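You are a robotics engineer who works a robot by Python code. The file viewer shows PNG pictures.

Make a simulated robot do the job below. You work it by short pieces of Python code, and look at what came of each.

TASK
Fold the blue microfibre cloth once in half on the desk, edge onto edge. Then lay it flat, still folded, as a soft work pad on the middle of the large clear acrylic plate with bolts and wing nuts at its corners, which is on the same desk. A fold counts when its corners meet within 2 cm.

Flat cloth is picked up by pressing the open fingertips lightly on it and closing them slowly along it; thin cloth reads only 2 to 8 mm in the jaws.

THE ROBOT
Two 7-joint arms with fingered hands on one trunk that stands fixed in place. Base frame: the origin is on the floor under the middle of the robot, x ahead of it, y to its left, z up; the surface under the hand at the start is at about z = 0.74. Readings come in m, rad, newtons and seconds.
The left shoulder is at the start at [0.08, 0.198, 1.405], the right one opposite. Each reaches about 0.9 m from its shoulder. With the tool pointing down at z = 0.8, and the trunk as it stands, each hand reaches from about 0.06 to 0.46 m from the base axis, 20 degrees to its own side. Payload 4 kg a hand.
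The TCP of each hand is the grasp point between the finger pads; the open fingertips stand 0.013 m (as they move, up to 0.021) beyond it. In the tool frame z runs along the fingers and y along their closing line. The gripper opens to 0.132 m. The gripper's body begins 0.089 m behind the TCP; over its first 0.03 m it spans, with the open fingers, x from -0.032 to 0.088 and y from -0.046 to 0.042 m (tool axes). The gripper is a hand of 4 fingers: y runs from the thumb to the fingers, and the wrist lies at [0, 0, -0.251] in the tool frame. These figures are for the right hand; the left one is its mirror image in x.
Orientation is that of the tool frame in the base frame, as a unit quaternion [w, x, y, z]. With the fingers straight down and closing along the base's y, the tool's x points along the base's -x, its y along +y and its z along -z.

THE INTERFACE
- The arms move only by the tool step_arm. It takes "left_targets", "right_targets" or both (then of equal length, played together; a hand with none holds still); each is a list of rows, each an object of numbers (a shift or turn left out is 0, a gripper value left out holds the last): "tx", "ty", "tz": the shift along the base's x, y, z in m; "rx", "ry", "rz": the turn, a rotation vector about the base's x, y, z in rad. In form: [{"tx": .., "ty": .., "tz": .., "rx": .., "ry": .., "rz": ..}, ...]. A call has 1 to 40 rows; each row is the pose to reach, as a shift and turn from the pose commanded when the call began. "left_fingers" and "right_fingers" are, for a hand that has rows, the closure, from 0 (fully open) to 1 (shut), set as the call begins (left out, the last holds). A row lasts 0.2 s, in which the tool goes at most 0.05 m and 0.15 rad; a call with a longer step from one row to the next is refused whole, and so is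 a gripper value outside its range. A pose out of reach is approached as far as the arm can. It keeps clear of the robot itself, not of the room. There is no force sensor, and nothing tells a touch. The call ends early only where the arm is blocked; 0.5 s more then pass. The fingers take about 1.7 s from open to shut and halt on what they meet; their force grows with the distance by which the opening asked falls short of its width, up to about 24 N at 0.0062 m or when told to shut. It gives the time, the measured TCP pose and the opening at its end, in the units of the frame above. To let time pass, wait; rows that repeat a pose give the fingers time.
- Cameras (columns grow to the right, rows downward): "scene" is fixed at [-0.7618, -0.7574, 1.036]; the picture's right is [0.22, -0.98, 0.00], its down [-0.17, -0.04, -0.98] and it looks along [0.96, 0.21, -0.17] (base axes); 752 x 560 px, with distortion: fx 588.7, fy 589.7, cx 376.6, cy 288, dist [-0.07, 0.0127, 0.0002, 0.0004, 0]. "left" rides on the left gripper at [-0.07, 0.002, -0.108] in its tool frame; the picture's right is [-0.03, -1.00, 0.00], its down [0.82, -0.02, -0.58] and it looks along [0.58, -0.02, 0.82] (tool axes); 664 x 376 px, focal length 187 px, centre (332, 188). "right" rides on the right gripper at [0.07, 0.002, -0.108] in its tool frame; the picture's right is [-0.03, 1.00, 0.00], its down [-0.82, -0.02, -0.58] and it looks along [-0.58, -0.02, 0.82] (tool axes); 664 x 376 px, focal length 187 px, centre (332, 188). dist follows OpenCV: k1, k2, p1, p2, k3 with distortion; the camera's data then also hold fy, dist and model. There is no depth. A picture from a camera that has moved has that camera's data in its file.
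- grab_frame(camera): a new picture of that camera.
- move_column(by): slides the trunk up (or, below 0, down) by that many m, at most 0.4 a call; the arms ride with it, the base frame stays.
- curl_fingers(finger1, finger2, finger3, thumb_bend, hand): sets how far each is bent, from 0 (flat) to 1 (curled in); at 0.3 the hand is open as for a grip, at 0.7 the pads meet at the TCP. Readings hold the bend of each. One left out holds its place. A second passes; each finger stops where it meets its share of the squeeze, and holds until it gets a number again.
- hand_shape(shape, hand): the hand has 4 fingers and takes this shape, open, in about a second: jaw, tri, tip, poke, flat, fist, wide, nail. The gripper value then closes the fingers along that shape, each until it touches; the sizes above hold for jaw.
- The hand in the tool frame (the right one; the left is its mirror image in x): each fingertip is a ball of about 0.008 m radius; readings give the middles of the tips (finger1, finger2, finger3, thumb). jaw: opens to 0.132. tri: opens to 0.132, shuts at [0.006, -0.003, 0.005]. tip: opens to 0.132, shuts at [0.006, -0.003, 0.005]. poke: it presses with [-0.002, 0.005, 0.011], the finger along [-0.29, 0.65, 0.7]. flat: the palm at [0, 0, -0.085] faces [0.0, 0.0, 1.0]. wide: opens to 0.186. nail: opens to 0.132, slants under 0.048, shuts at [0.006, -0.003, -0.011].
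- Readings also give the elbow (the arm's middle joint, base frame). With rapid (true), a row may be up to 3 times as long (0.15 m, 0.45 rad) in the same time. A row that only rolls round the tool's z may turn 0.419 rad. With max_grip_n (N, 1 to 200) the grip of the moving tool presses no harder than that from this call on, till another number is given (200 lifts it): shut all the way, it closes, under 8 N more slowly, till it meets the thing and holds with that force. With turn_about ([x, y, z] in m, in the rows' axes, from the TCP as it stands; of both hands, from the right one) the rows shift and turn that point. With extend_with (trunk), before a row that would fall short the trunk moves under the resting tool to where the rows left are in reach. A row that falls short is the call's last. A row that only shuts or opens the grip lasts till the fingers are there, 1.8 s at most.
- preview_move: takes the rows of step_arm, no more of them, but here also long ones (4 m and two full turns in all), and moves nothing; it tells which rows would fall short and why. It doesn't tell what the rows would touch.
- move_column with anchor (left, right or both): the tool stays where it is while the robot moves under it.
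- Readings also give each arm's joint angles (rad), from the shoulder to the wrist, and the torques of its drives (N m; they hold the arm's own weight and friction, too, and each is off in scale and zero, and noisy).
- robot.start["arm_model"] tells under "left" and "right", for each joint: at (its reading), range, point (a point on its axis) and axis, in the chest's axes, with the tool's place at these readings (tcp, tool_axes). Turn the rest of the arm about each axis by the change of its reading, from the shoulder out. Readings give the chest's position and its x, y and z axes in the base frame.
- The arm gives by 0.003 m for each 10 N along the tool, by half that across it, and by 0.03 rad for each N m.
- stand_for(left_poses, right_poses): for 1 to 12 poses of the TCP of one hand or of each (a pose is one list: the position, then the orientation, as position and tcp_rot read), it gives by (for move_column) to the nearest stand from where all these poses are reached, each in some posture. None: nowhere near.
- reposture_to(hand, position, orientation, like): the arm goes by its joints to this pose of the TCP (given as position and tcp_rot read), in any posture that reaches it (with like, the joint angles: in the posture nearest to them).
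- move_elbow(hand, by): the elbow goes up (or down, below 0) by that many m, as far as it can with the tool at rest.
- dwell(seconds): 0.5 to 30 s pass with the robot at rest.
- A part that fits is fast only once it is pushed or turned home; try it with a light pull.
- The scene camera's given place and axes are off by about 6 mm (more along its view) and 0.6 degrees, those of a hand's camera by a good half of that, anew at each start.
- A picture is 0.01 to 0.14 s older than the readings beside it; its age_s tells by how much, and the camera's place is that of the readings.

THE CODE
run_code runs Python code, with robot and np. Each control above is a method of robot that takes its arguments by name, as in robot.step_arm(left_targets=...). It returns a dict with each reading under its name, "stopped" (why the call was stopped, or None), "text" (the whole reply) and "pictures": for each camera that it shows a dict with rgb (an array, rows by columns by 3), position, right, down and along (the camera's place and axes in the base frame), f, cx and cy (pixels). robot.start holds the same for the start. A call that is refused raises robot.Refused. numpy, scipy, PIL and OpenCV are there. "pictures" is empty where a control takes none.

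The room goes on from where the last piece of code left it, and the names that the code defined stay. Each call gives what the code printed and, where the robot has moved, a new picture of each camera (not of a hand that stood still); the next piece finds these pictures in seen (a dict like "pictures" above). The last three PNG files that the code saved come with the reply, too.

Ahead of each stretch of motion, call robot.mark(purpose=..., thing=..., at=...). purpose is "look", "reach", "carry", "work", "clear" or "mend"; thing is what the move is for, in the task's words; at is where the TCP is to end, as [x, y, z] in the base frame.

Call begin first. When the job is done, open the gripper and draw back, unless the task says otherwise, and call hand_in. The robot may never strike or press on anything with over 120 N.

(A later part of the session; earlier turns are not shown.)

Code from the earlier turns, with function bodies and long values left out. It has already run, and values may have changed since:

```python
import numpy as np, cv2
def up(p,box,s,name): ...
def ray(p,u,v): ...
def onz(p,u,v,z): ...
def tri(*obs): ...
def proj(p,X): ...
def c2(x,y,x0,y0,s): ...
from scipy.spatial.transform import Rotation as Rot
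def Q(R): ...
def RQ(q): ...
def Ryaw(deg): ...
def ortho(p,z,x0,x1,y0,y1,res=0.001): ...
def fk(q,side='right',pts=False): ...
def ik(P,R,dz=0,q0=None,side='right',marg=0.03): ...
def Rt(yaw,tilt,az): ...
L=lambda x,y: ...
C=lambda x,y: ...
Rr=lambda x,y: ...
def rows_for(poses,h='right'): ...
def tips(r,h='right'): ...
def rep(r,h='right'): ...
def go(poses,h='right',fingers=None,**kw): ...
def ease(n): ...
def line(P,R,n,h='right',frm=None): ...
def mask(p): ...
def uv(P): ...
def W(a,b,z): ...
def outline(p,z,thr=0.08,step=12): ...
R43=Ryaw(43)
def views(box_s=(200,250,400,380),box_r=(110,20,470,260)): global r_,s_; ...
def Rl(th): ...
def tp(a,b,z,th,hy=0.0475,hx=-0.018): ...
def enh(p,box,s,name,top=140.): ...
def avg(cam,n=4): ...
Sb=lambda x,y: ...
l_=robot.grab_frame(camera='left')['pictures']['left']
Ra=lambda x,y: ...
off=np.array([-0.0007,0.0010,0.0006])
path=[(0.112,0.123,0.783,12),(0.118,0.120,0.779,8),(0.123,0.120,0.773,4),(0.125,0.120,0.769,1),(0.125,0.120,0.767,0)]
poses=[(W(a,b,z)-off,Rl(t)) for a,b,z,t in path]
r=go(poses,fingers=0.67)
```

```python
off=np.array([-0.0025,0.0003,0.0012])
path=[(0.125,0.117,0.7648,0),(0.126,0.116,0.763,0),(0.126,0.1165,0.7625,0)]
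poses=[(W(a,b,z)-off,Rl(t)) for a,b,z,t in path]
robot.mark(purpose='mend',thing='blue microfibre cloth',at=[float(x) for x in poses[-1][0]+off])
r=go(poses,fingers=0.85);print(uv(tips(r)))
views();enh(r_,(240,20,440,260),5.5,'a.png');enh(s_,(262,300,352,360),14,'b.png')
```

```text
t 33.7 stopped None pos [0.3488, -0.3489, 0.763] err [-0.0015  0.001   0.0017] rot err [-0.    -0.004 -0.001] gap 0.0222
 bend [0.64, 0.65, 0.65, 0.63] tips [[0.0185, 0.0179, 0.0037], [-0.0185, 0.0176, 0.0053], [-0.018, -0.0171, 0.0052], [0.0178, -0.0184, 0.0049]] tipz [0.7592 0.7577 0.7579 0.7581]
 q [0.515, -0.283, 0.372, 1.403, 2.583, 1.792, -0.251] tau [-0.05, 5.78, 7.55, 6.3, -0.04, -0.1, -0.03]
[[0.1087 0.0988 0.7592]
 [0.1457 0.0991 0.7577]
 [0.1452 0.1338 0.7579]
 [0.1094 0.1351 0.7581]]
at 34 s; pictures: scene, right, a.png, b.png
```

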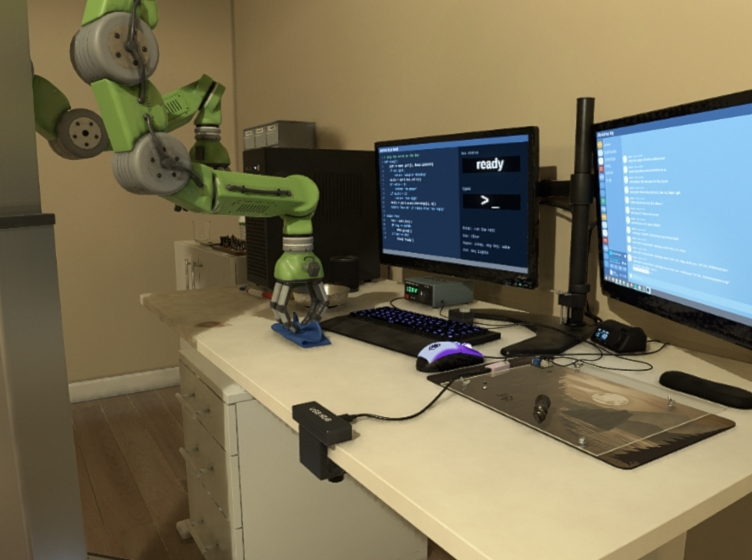

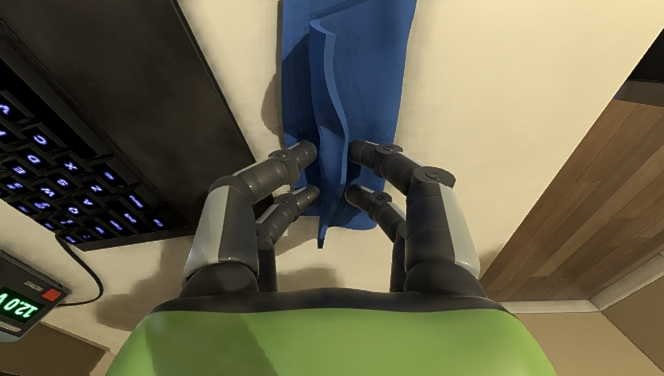

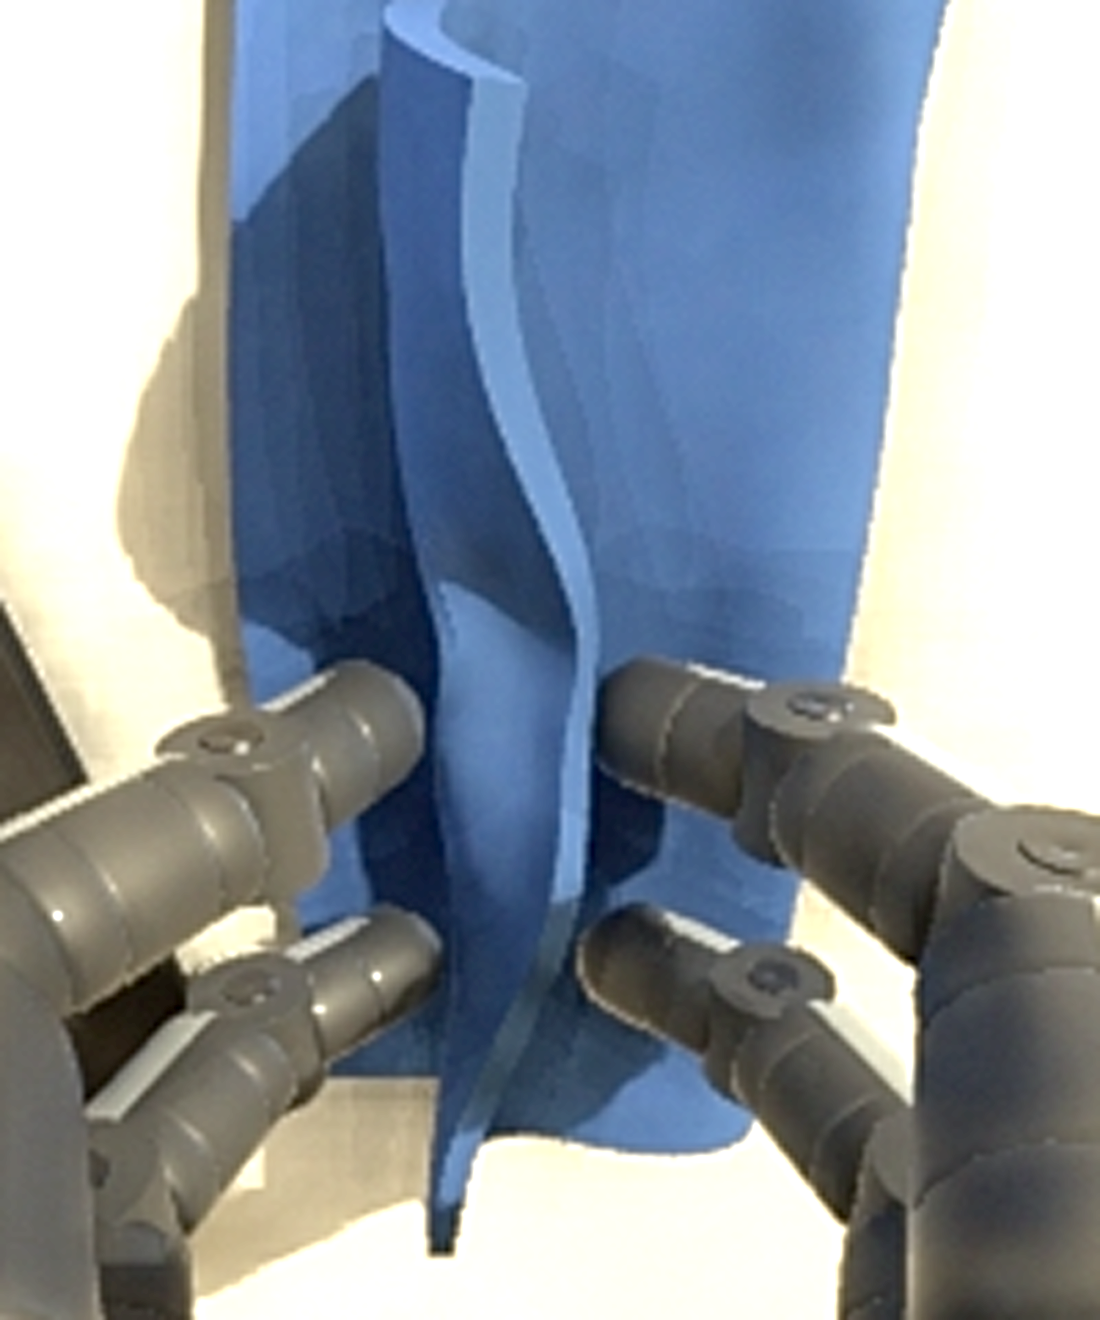

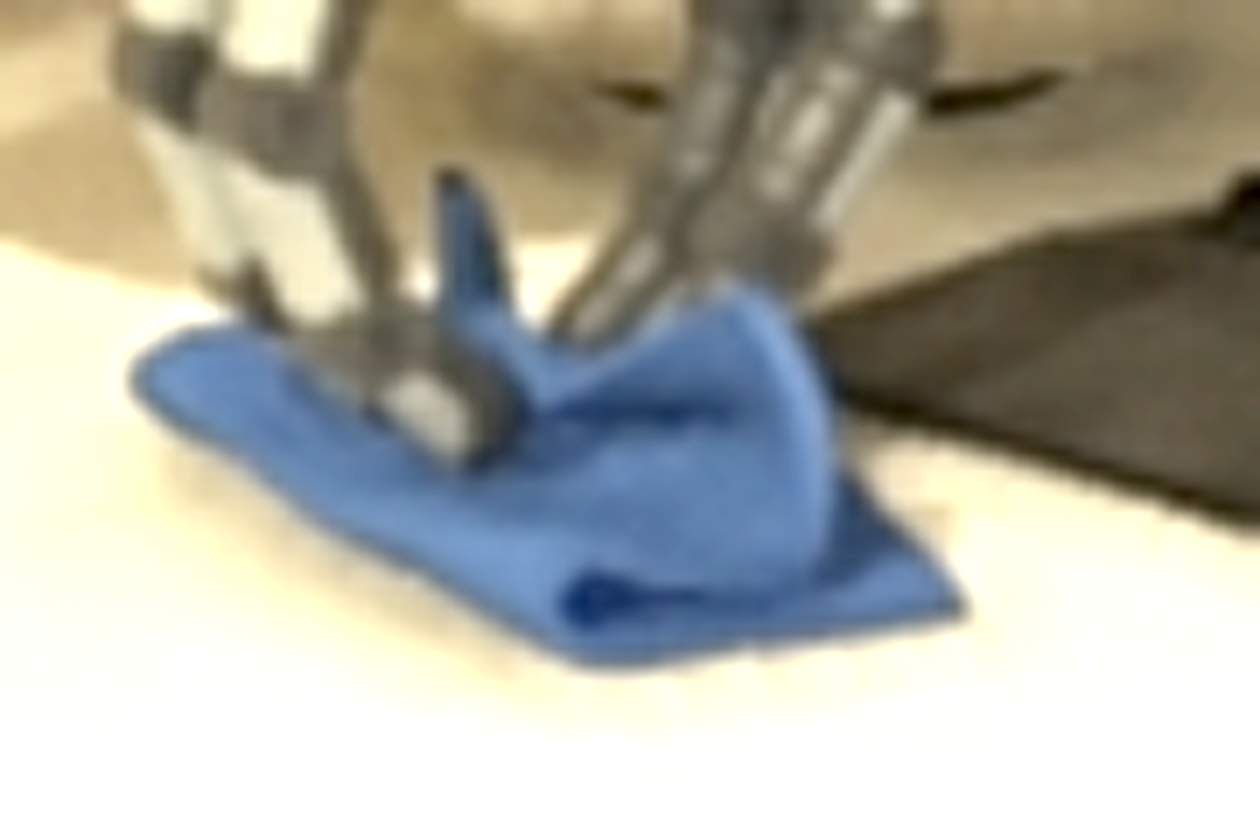

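```python
off=np.array([-0.0015,0.001,0.0017])
robot.mark(purpose='mend',thing='blue microfibre cloth',at=[float(x) for x in W(0.126,0.1185,0.771)])
r=go([(W(0.126,0.1175,0.7655)-off,R43),(W(0.126,0.118,0.768)-off,R43)],fingers=0.92)
views();enh(r_,(280,100,400,240),8,'c.png')
r=go([(W(0.126,0.1185,0.7695)-off,R43),(W(0.126,0.1185,0.7705)-off,R43),(W(0.126,0.1185,0.771)-off,R43)],fingers=1.0,max_grip_n=6);print(uv(tips(r)))
views();enh(r_,(240,20,440,260),5.5,'a.png');enh(s_,(262,300,352,360),14,'b.png')
```

```text
t 34.8 stopped None pos [0.3489, -0.3514, 0.7673] err [-0.0014  0.0003  0.001 ] rot err [-0.    -0.004 -0.001] gap 0.0112
 bend [0.7, 0.7, 0.7, 0.67] tips [[0.0168, 0.0085, 0.0029], [-0.0172, 0.0087, 0.0031], [-0.0188, -0.0076, 0.0032], [0.0182, -0.0097, 0.0043]] tipz [0.7643 0.7642 0.7642 0.763 ]
 q [0.52, -0.286, 0.38, 1.408, 2.576, 1.808, -0.264] tau [-0.19, 6.77, 7.5, 6.08, -0.05, -0.05, 0.03]
t 36.0 stopped None pos [0.3488, -0.3508, 0.7694] err [-0.0019  0.0012  0.0001] rot err [-0.    -0.004 -0.001] gap 0.0069
 bend [0.7, 0.7, 0.7, 0.68] tips [[0.0179, 0.0097, 0.0046], [-0.0178, 0.0087, 0.0043], [-0.018, -0.0083, 0.0044], [0.0182, -0.0097, 0.0043]] tipz [0.7647 0.7651 0.7651 0.7651]
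 q [0.52, -0.291, 0.386, 1.415, 2.571, 1.82, -0.269] tau [-0.29, 6.69, 7.41, 6.24, -0.06, -0.07, -0.01]
[[0.108  0.1084 0.7647]
 [0.1437 0.1094 0.7651]
 [0.1439 0.1264 0.7651]
 [0.1077 0.1278 0.7651]]
at 36 s; pictures: scene, right, c.png, a.png, b.png
```

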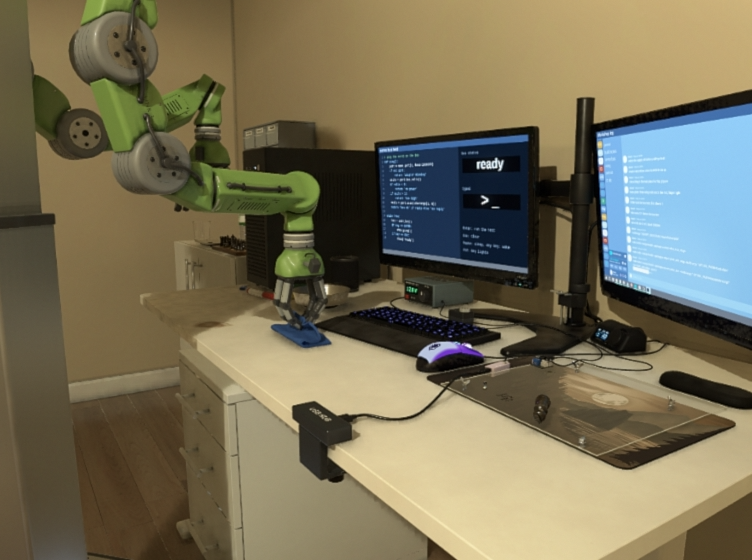

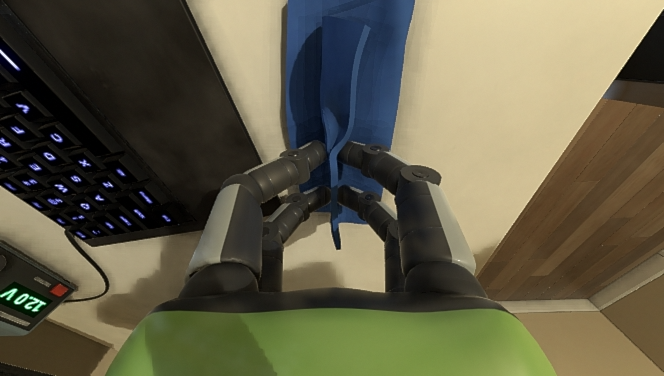

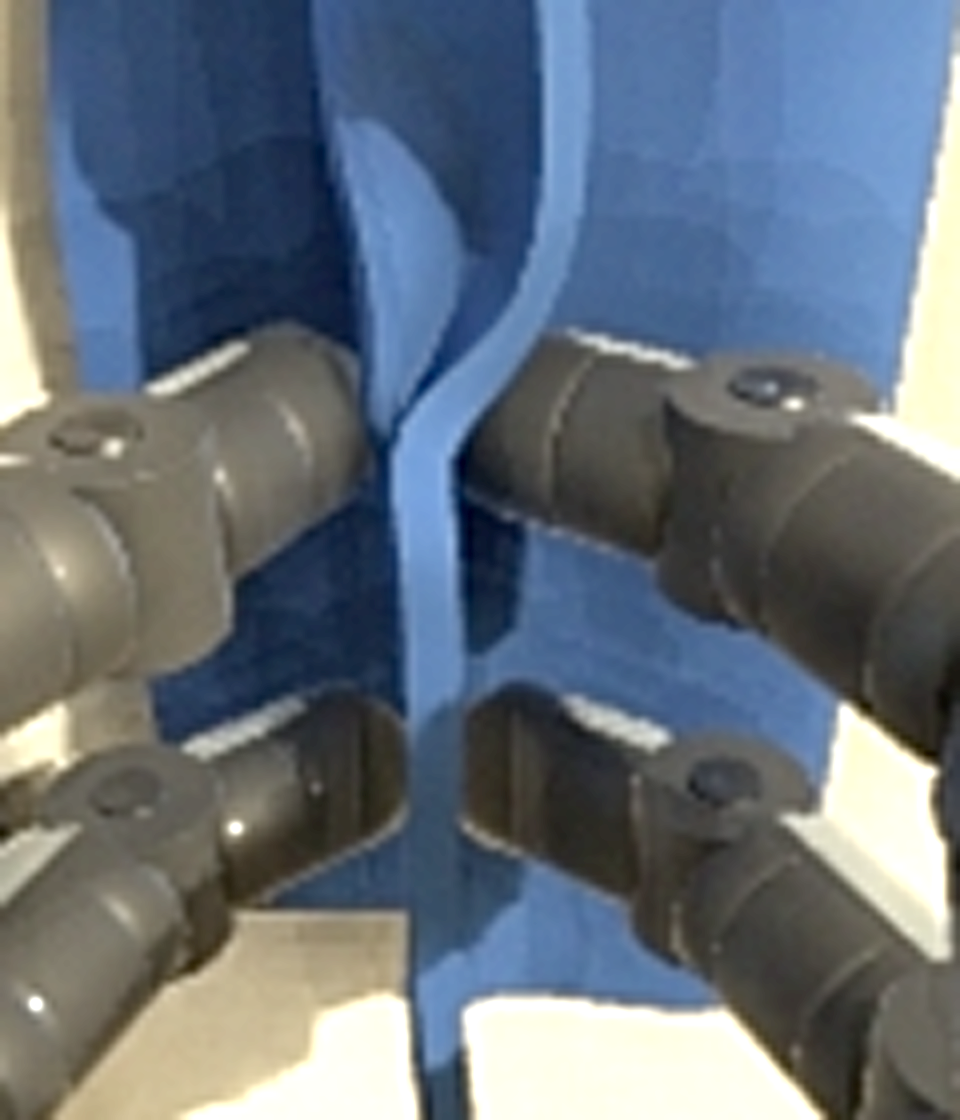

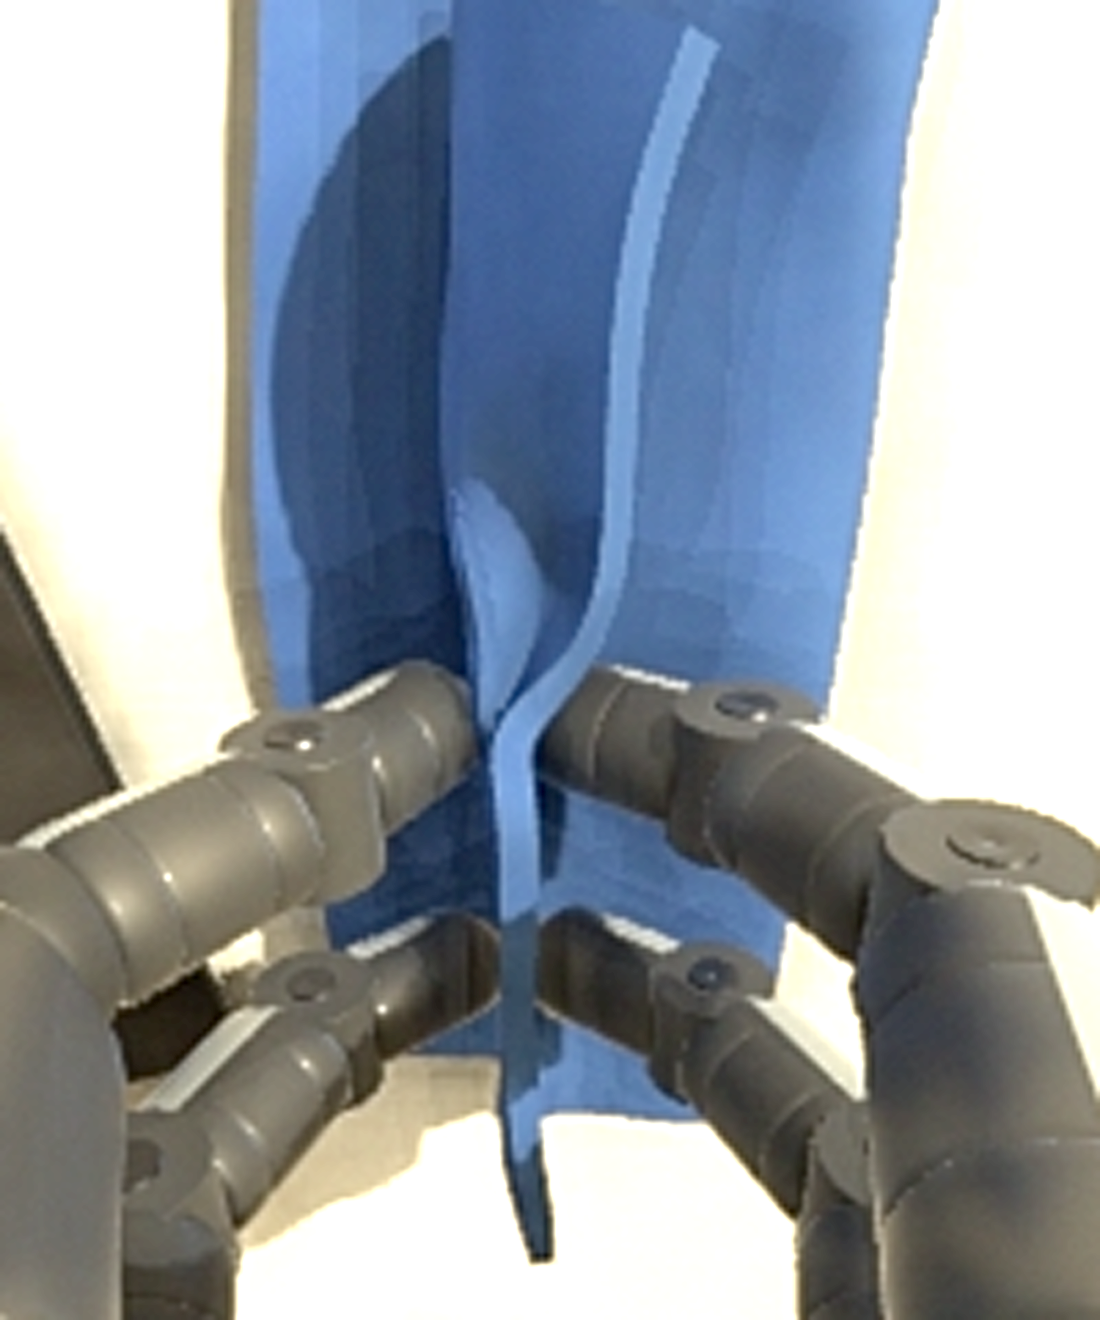

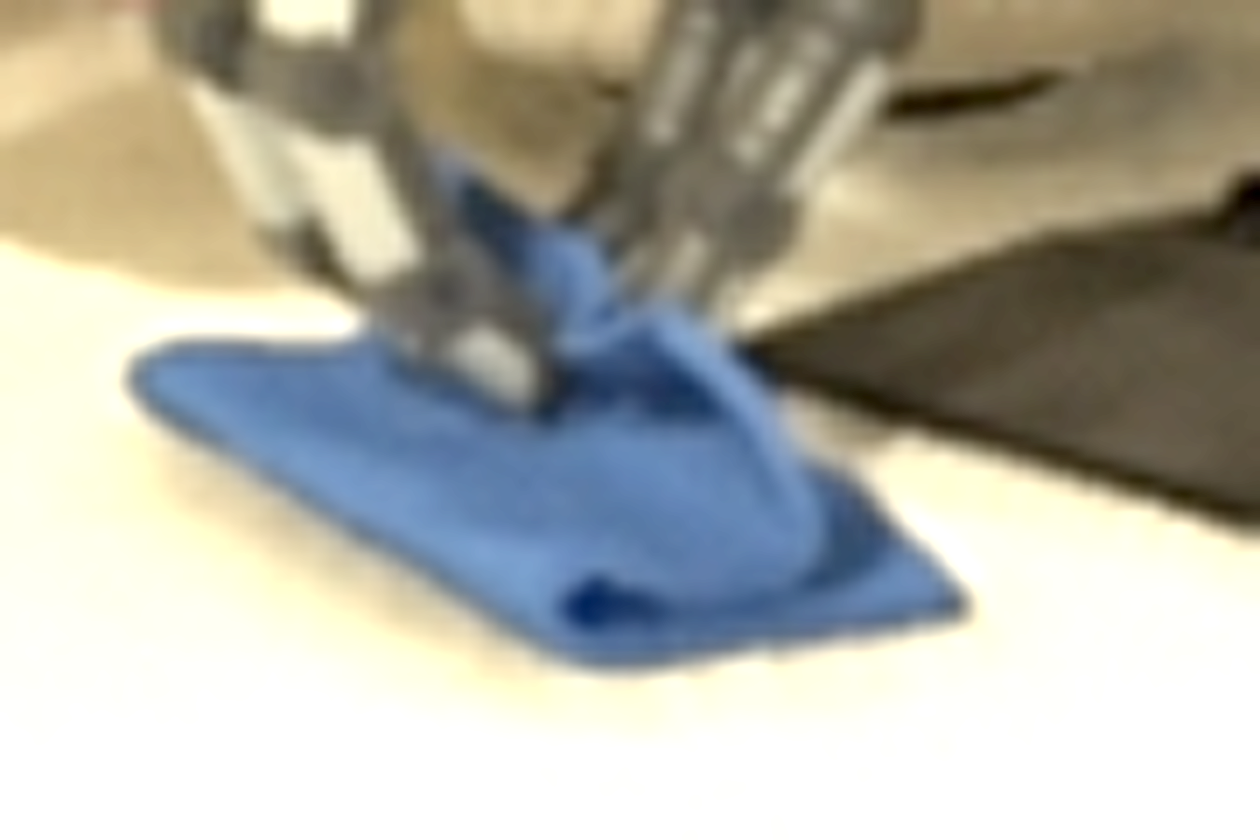

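```python
def Ry(th,yaw): return Rot.from_euler('z',yaw,degrees=True)*Rl(th)
off=np.array([-0.002,0.0008,0.0008])
path=[(0.125,0.119,0.776,-3,0),(0.121,0.120,0.782,-9,-1),(0.116,0.121,0.786,-16,-3),(0.111,0.123,0.786,-23,-4.5),(0.109,0.125,0.783,-30,-5.5),(0.108,0.127,0.779,-36,-6),(0.108,0.128,0.776,-40,-6)]
poses=[(W(a,b,z)-off,Ry(t,y)) for a,b,z,t,y in path]
print(robot.preview_move(right_targets=rows_for(poses))['text'])
robot.mark(purpose='work',thing='blue microfibre cloth',at=[float(x) for x in poses[-1][0]+off])
r=go(poses);print(uv(tips(r)))
views();enh(r_,(230,0,440,270),5,'a.png');enh(s_,(262,300,352,360),14,'b.png')
```

```text
every row is in reach
right fingertips at the last pose, as now bent (base frame): [[0.323, -0.374, 0.778], [0.351, -0.352, 0.778], [0.359, -0.362, 0.767], [0.331, -0.385, 0.766]]
t 37.9 stopped None pos [0.3428, -0.3692, 0.7741] err [-0.0017  0.0019 -0.0011] rot err [-0.001  0.001 -0.002] gap 0.0071
 bend [0.69, 0.69, 0.7, 0.68] tips [[0.0178, 0.0101, 0.005], [-0.0178, 0.0087, 0.0053], [-0.018, -0.0083, 0.0044], [0.0177, -0.0092, 0.0038]] tipz [0.7768 0.7756 0.7654 0.7653]
 q [0.696, 0.513, 0.101, 0.496, 2.484, 2.244, -0.595] tau [-0.47, 14.4, 8.66, 4.67, 0.04, 0.49, -0.02]
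[[0.0924 0.1147 0.7768]
 [0.1277 0.1193 0.7756]
 [0.1265 0.1329 0.7654]
 [0.0908 0.1301 0.7653]]
at 38 s; pictures: scene, right, a.png, b.png
```

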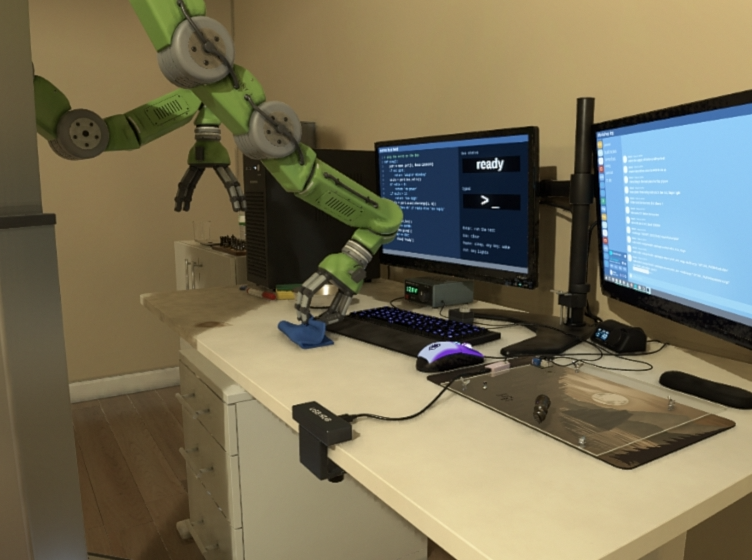

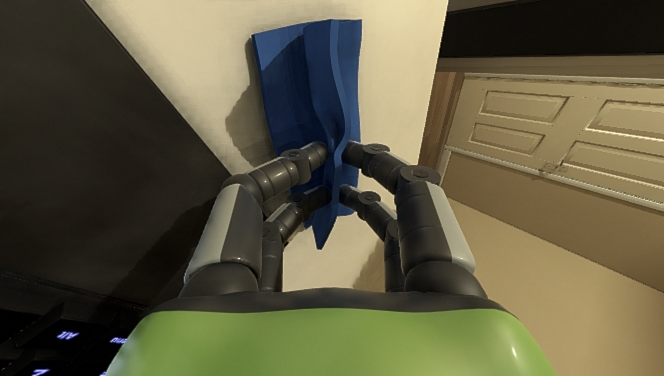

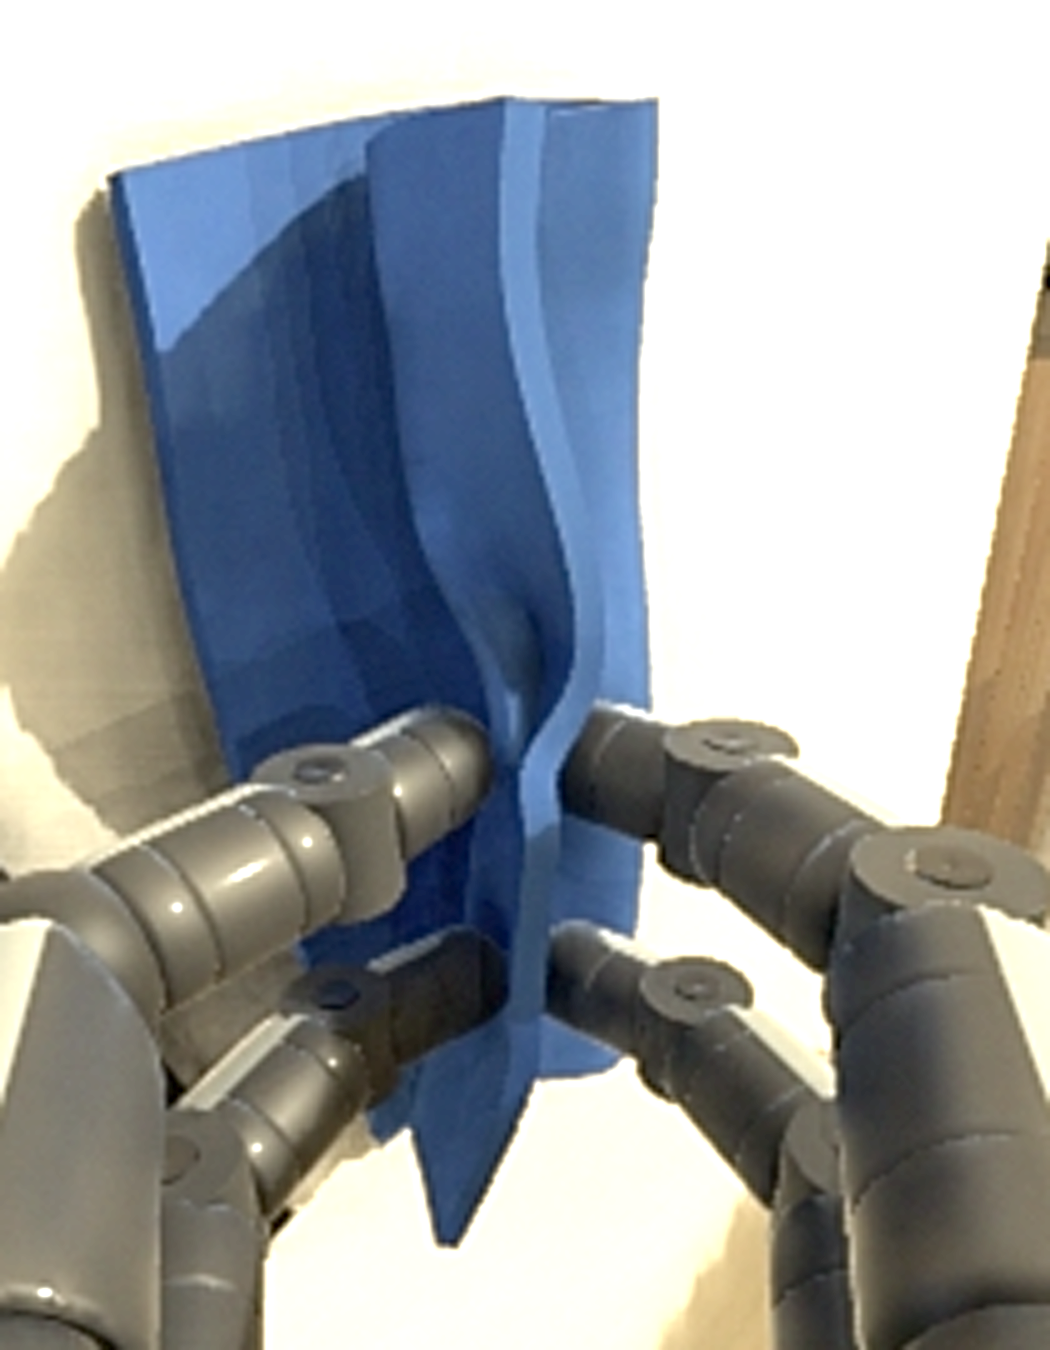

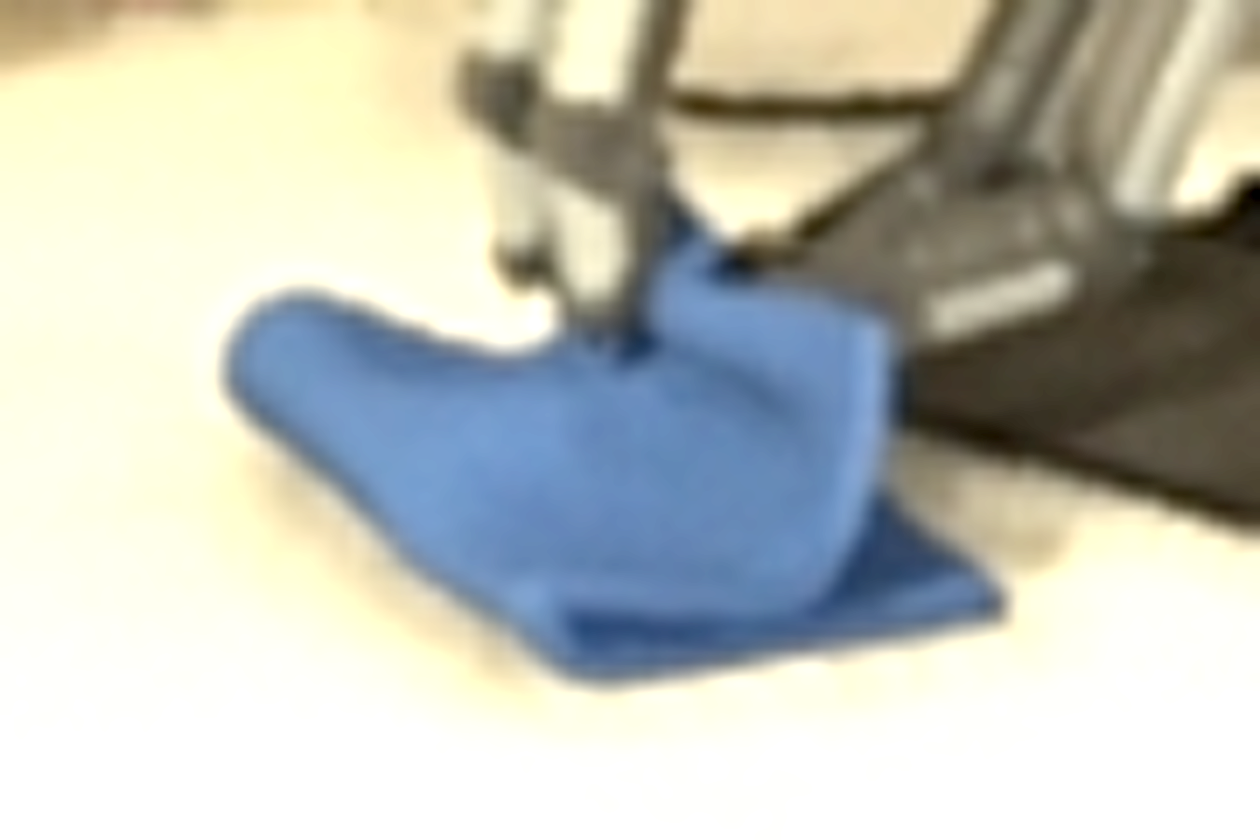

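```python
Ra=lambda x,y:c2(x,y,230,0,5)
for n,a,b in (('fold',(657,102),(550,630)),('D',(110,177),(1005,605)),('A',(522,100),(875,325)),('crease',(370,140),(820,595)),('foldB',(620,1065),(228,360)),('B',(447,1245),(670,195))):
    X,e=tri((r_,*Ra(*a)),(s_,*Sb(*b)));print(n,uv(X),e)
print('C',uv(onz(r_,*Ra(383,1145),0.737)),'D',uv(onz(r_,*Ra(110,177),0.737)),'TCP',uv(r['right_position']))
for z in (0.755,0.765,0.775):print(uv(onz(r_,*Ra(447,1245),z)),(proj(s_,onz(r_,*Ra(447,1245),z))-[262,300]+.5)*14)
for a in((160,440),(215,750),(300,970)):print(uv(onz(r_,*Ra(*a),0.737)))
for a in((640,400),(650,700),(640,900)):print(uv(onz(r_,*Ra(*a),0.748)))
```

```text
fold [0.0236 0.0696 0.7455] [0.0047, 0.0047]
D [0.0257 0.1393 0.7365] [0.0025, 0.0025]
A [0.0252 0.12   0.7794] [0.003, 0.003]
crease [0.025  0.1109 0.7426] [0.0028, 0.0028]
foldB [0.187  0.0879 0.7479] [0.0057, 0.0057]
B [0.1658 0.151  0.7704] [0.006, 0.006]
C [0.1839 0.1393 0.737 ] D [0.0269 0.1372 0.737 ] TCP [0.109  0.1274 0.7741]
[0.2006 0.1392 0.755 ] [488.7015 227.4175]
[0.1846 0.1437 0.765 ] [554.8269 180.293 ]
[0.1686 0.1482 0.775 ] [622.3725 132.1629]
[0.051  0.1405 0.737 ]
[0.0896 0.1462 0.737 ]
[0.1322 0.1445 0.737 ]
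[0.0592 0.0703 0.748 ]
[0.108  0.0692 0.748 ]
[0.1518 0.0732 0.748 ]
at 38 s; pictures: none, as the robot has not moved
```

```python
off=np.array([-0.0017,0.0019,-0.0011])
path=[(0.109,0.123,0.7745,-40,-5),(0.109,0.118,0.773,-40,-4),(0.109,0.115,0.7705,-40,-3),(0.109,0.115,0.768,-40,-3)]
poses=[(W(a,b,z)-off,Ry(t,y)) for a,b,z,t,y in path]
robot.mark(purpose='work',thing='blue microfibre cloth',at=[float(x) for x in poses[-1][0]+off])
r=go(poses);print(uv(tips(r)))
views();enh(r_,(230,0,440,270),5,'a.png');enh(s_,(262,300,352,360),14,'b.png')
```

```text
t 39.1 stopped None pos [0.3352, -0.3613, 0.7693] err [-0.0008  0.0007  0.0002] rot err [-0.002  0.001 -0.005] gap 0.0071
 bend [0.69, 0.69, 0.7, 0.68] tips [[0.0178, 0.0101, 0.005], [-0.0178, 0.0087, 0.0053], [-0.018, -0.0083, 0.0044], [0.0177, -0.0092, 0.0038]] tipz [0.772  0.7708 0.7606 0.7605]
 q [0.677, 0.475, 0.117, 0.513, 2.47, 2.241, -0.62] tau [-0.36, 13.44, 8.64, 4.82, 0.01, 0.48, 0.0]
[[0.0916 0.1045 0.772 ]
 [0.1271 0.1074 0.7708]
 [0.1265 0.121  0.7606]
 [0.0908 0.1201 0.7605]]
at 39 s; pictures: scene, right, a.png, b.png
```

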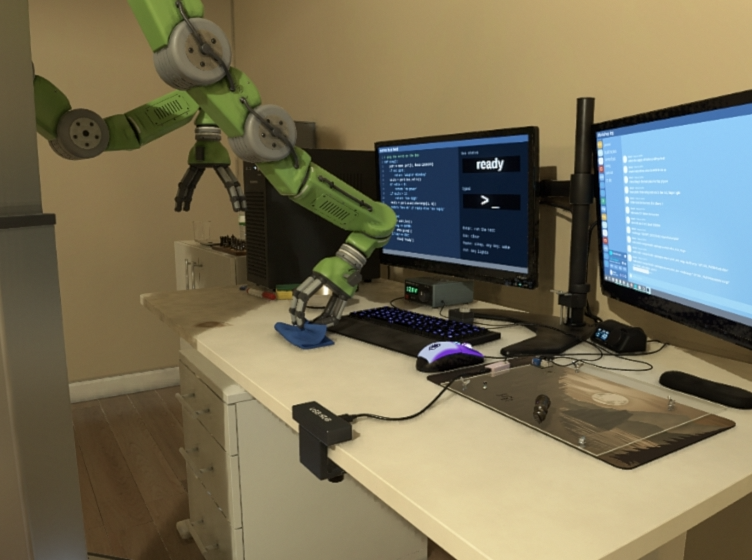

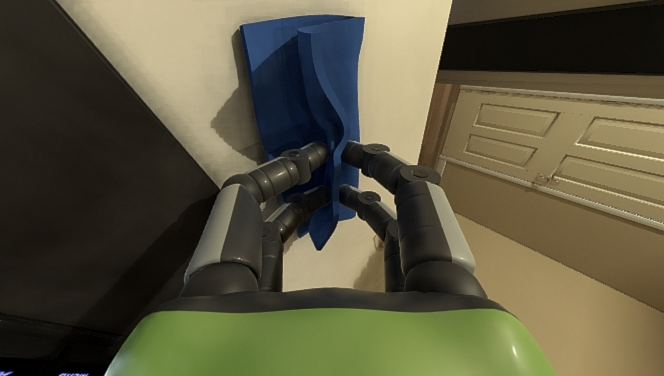

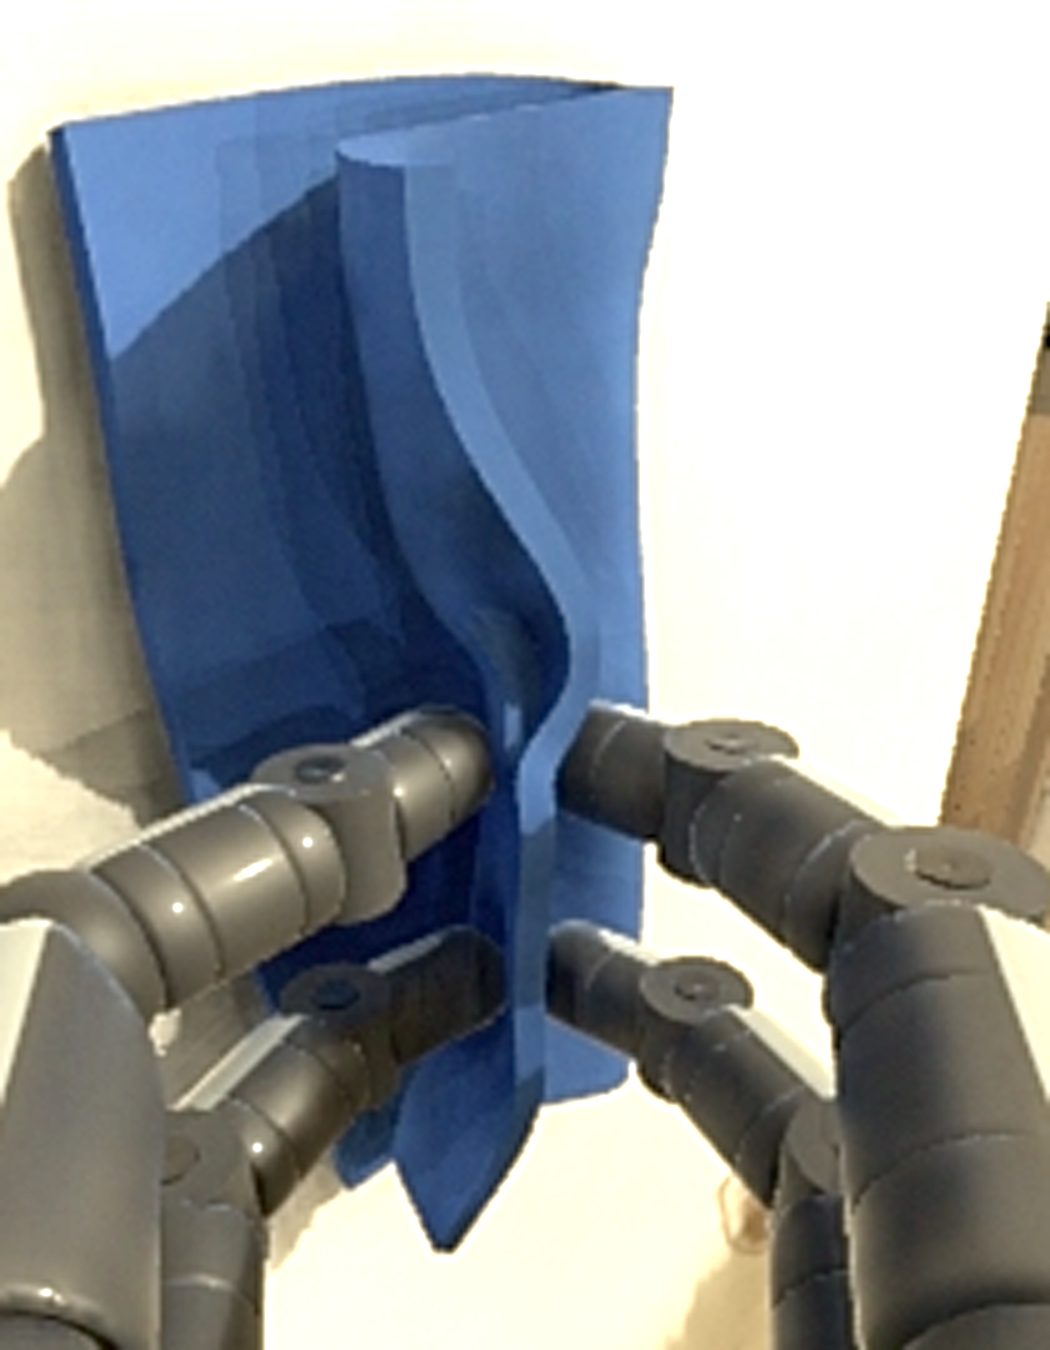

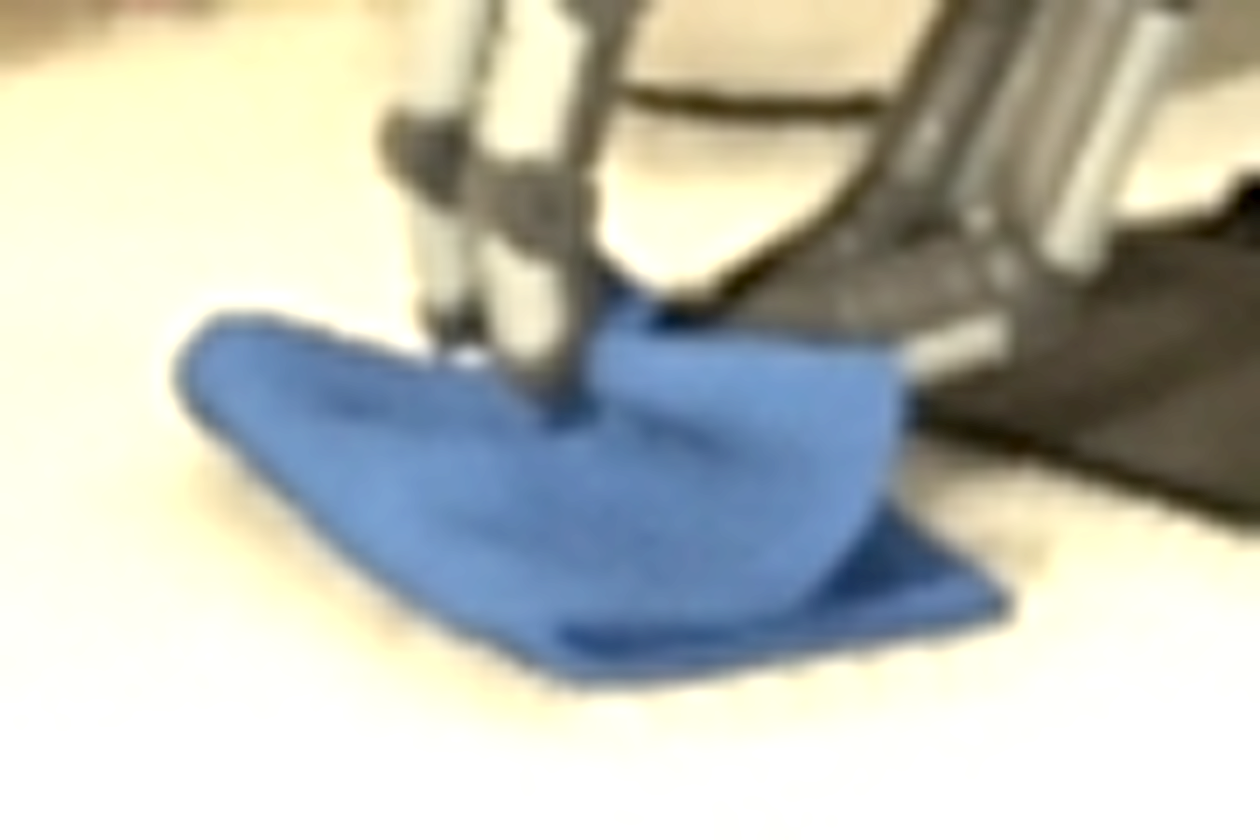

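```python
for n,a,b in (('fold',(672,90),(525,640)),('D',(50,132),(1012,605)),('A',(428,167),(900,358)),('crease',(340,152),(830,575)),('foldB',(628,1075),(178,375))):
    X,e=tri((r_,*Ra(*a)),(s_,*Sb(*b)));print(n,uv(X),e)
print('C',uv(onz(r_,*Ra(348,1188),0.737)),'D',uv(onz(r_,*Ra(50,132),0.737)),'TCP',uv(r['right_position']))
for z in (0.755,0.765,0.775):print('B',uv(onz(r_,*Ra(443,1250),z)),(proj(s_,onz(r_,*Ra(443,1250),z))-[262,300]+.5)*14)
for a in((100,440),(175,770),(270,1000)):print('DC',uv(onz(r_,*Ra(*a),0.737)))
for a in((637,400),(648,700),(643,900)):print('fold',uv(onz(r_,*Ra(*a),0.748)))
```

```text
fold [0.0202 0.0659 0.7443] [0.003, 0.003]
D [0.0228 0.14   0.7368] [0.0015, 0.0015]
A [0.0281 0.1252 0.7732] [0.0027, 0.0027]
crease [0.0254 0.1138 0.7443] [0.0017, 0.0017]
foldB [0.1796 0.0777 0.7475] [0.0046, 0.0046]
C [0.1787 0.1382 0.737 ] D [0.0236 0.1387 0.737 ] TCP [0.1088 0.1165 0.7693]
B [0.1878 0.13   0.755 ] [465.0158 249.8844]
B [0.172  0.1351 0.765 ] [535.419  201.7787]
B [0.1562 0.1403 0.775 ] [607.304  152.6671]
DC [0.0486 0.1425 0.737 ]
DC [0.0865 0.1456 0.737 ]
DC [0.1282 0.1423 0.737 ]
fold [0.0539 0.0716 0.748 ]
fold [0.0991 0.0682 0.748 ]
fold [0.1404 0.0686 0.748 ]
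at 39 s; pictures: none, as the robot has not moved
```

```python
off=np.array([-0.0008,0.0007,0.0])
path=[(0.109,0.121,0.777,-39,-3),(0.109,0.127,0.782,-36,-2),(0.108,0.133,0.786,-31,-1),(0.106,0.137,0.789,-24,0),(0.102,0.138,0.791,-16,0)]
poses=[(W(a,b,z)-off,Ry(t,y)) for a,b,z,t,y in path]
robot.mark(purpose='clear',thing='blue microfibre cloth',at=[float(x) for x in poses[-1][0]+off])
r=go(poses,fingers=0.55);print(uv(tips(r)))
views();enh(r_,(250,10,440,250),5.5,'a.png');enh(s_,(262,300,352,360),14,'b.png')
```

```text
t 40.7 stopped None pos [0.3432, -0.3819, 0.7909] err [-0.0025  0.0005 -0.0001] rot err [ 0.002 -0.003 -0.001] gap 0.0595
 bend [0.52, 0.52, 0.52, 0.52] tips [[0.0182, 0.0376, 0.0044], [-0.0177, 0.0371, 0.0045], [-0.0182, -0.037, 0.0047], [0.0174, -0.0374, 0.0041]] tipz [0.7969 0.7968 0.7763 0.7766]
 q [0.649, -0.082, 0.476, 1.105, 2.41, 2.208, -0.607] tau [-0.39, 9.93, 8.81, 5.7, -0.07, 0.19, -0.03]
[[0.0824 0.0996 0.7969]
 [0.1183 0.1001 0.7968]
 [0.1188 0.1713 0.7763]
 [0.0832 0.1718 0.7766]]
at 41 s; pictures: scene, right, a.png, b.png
```

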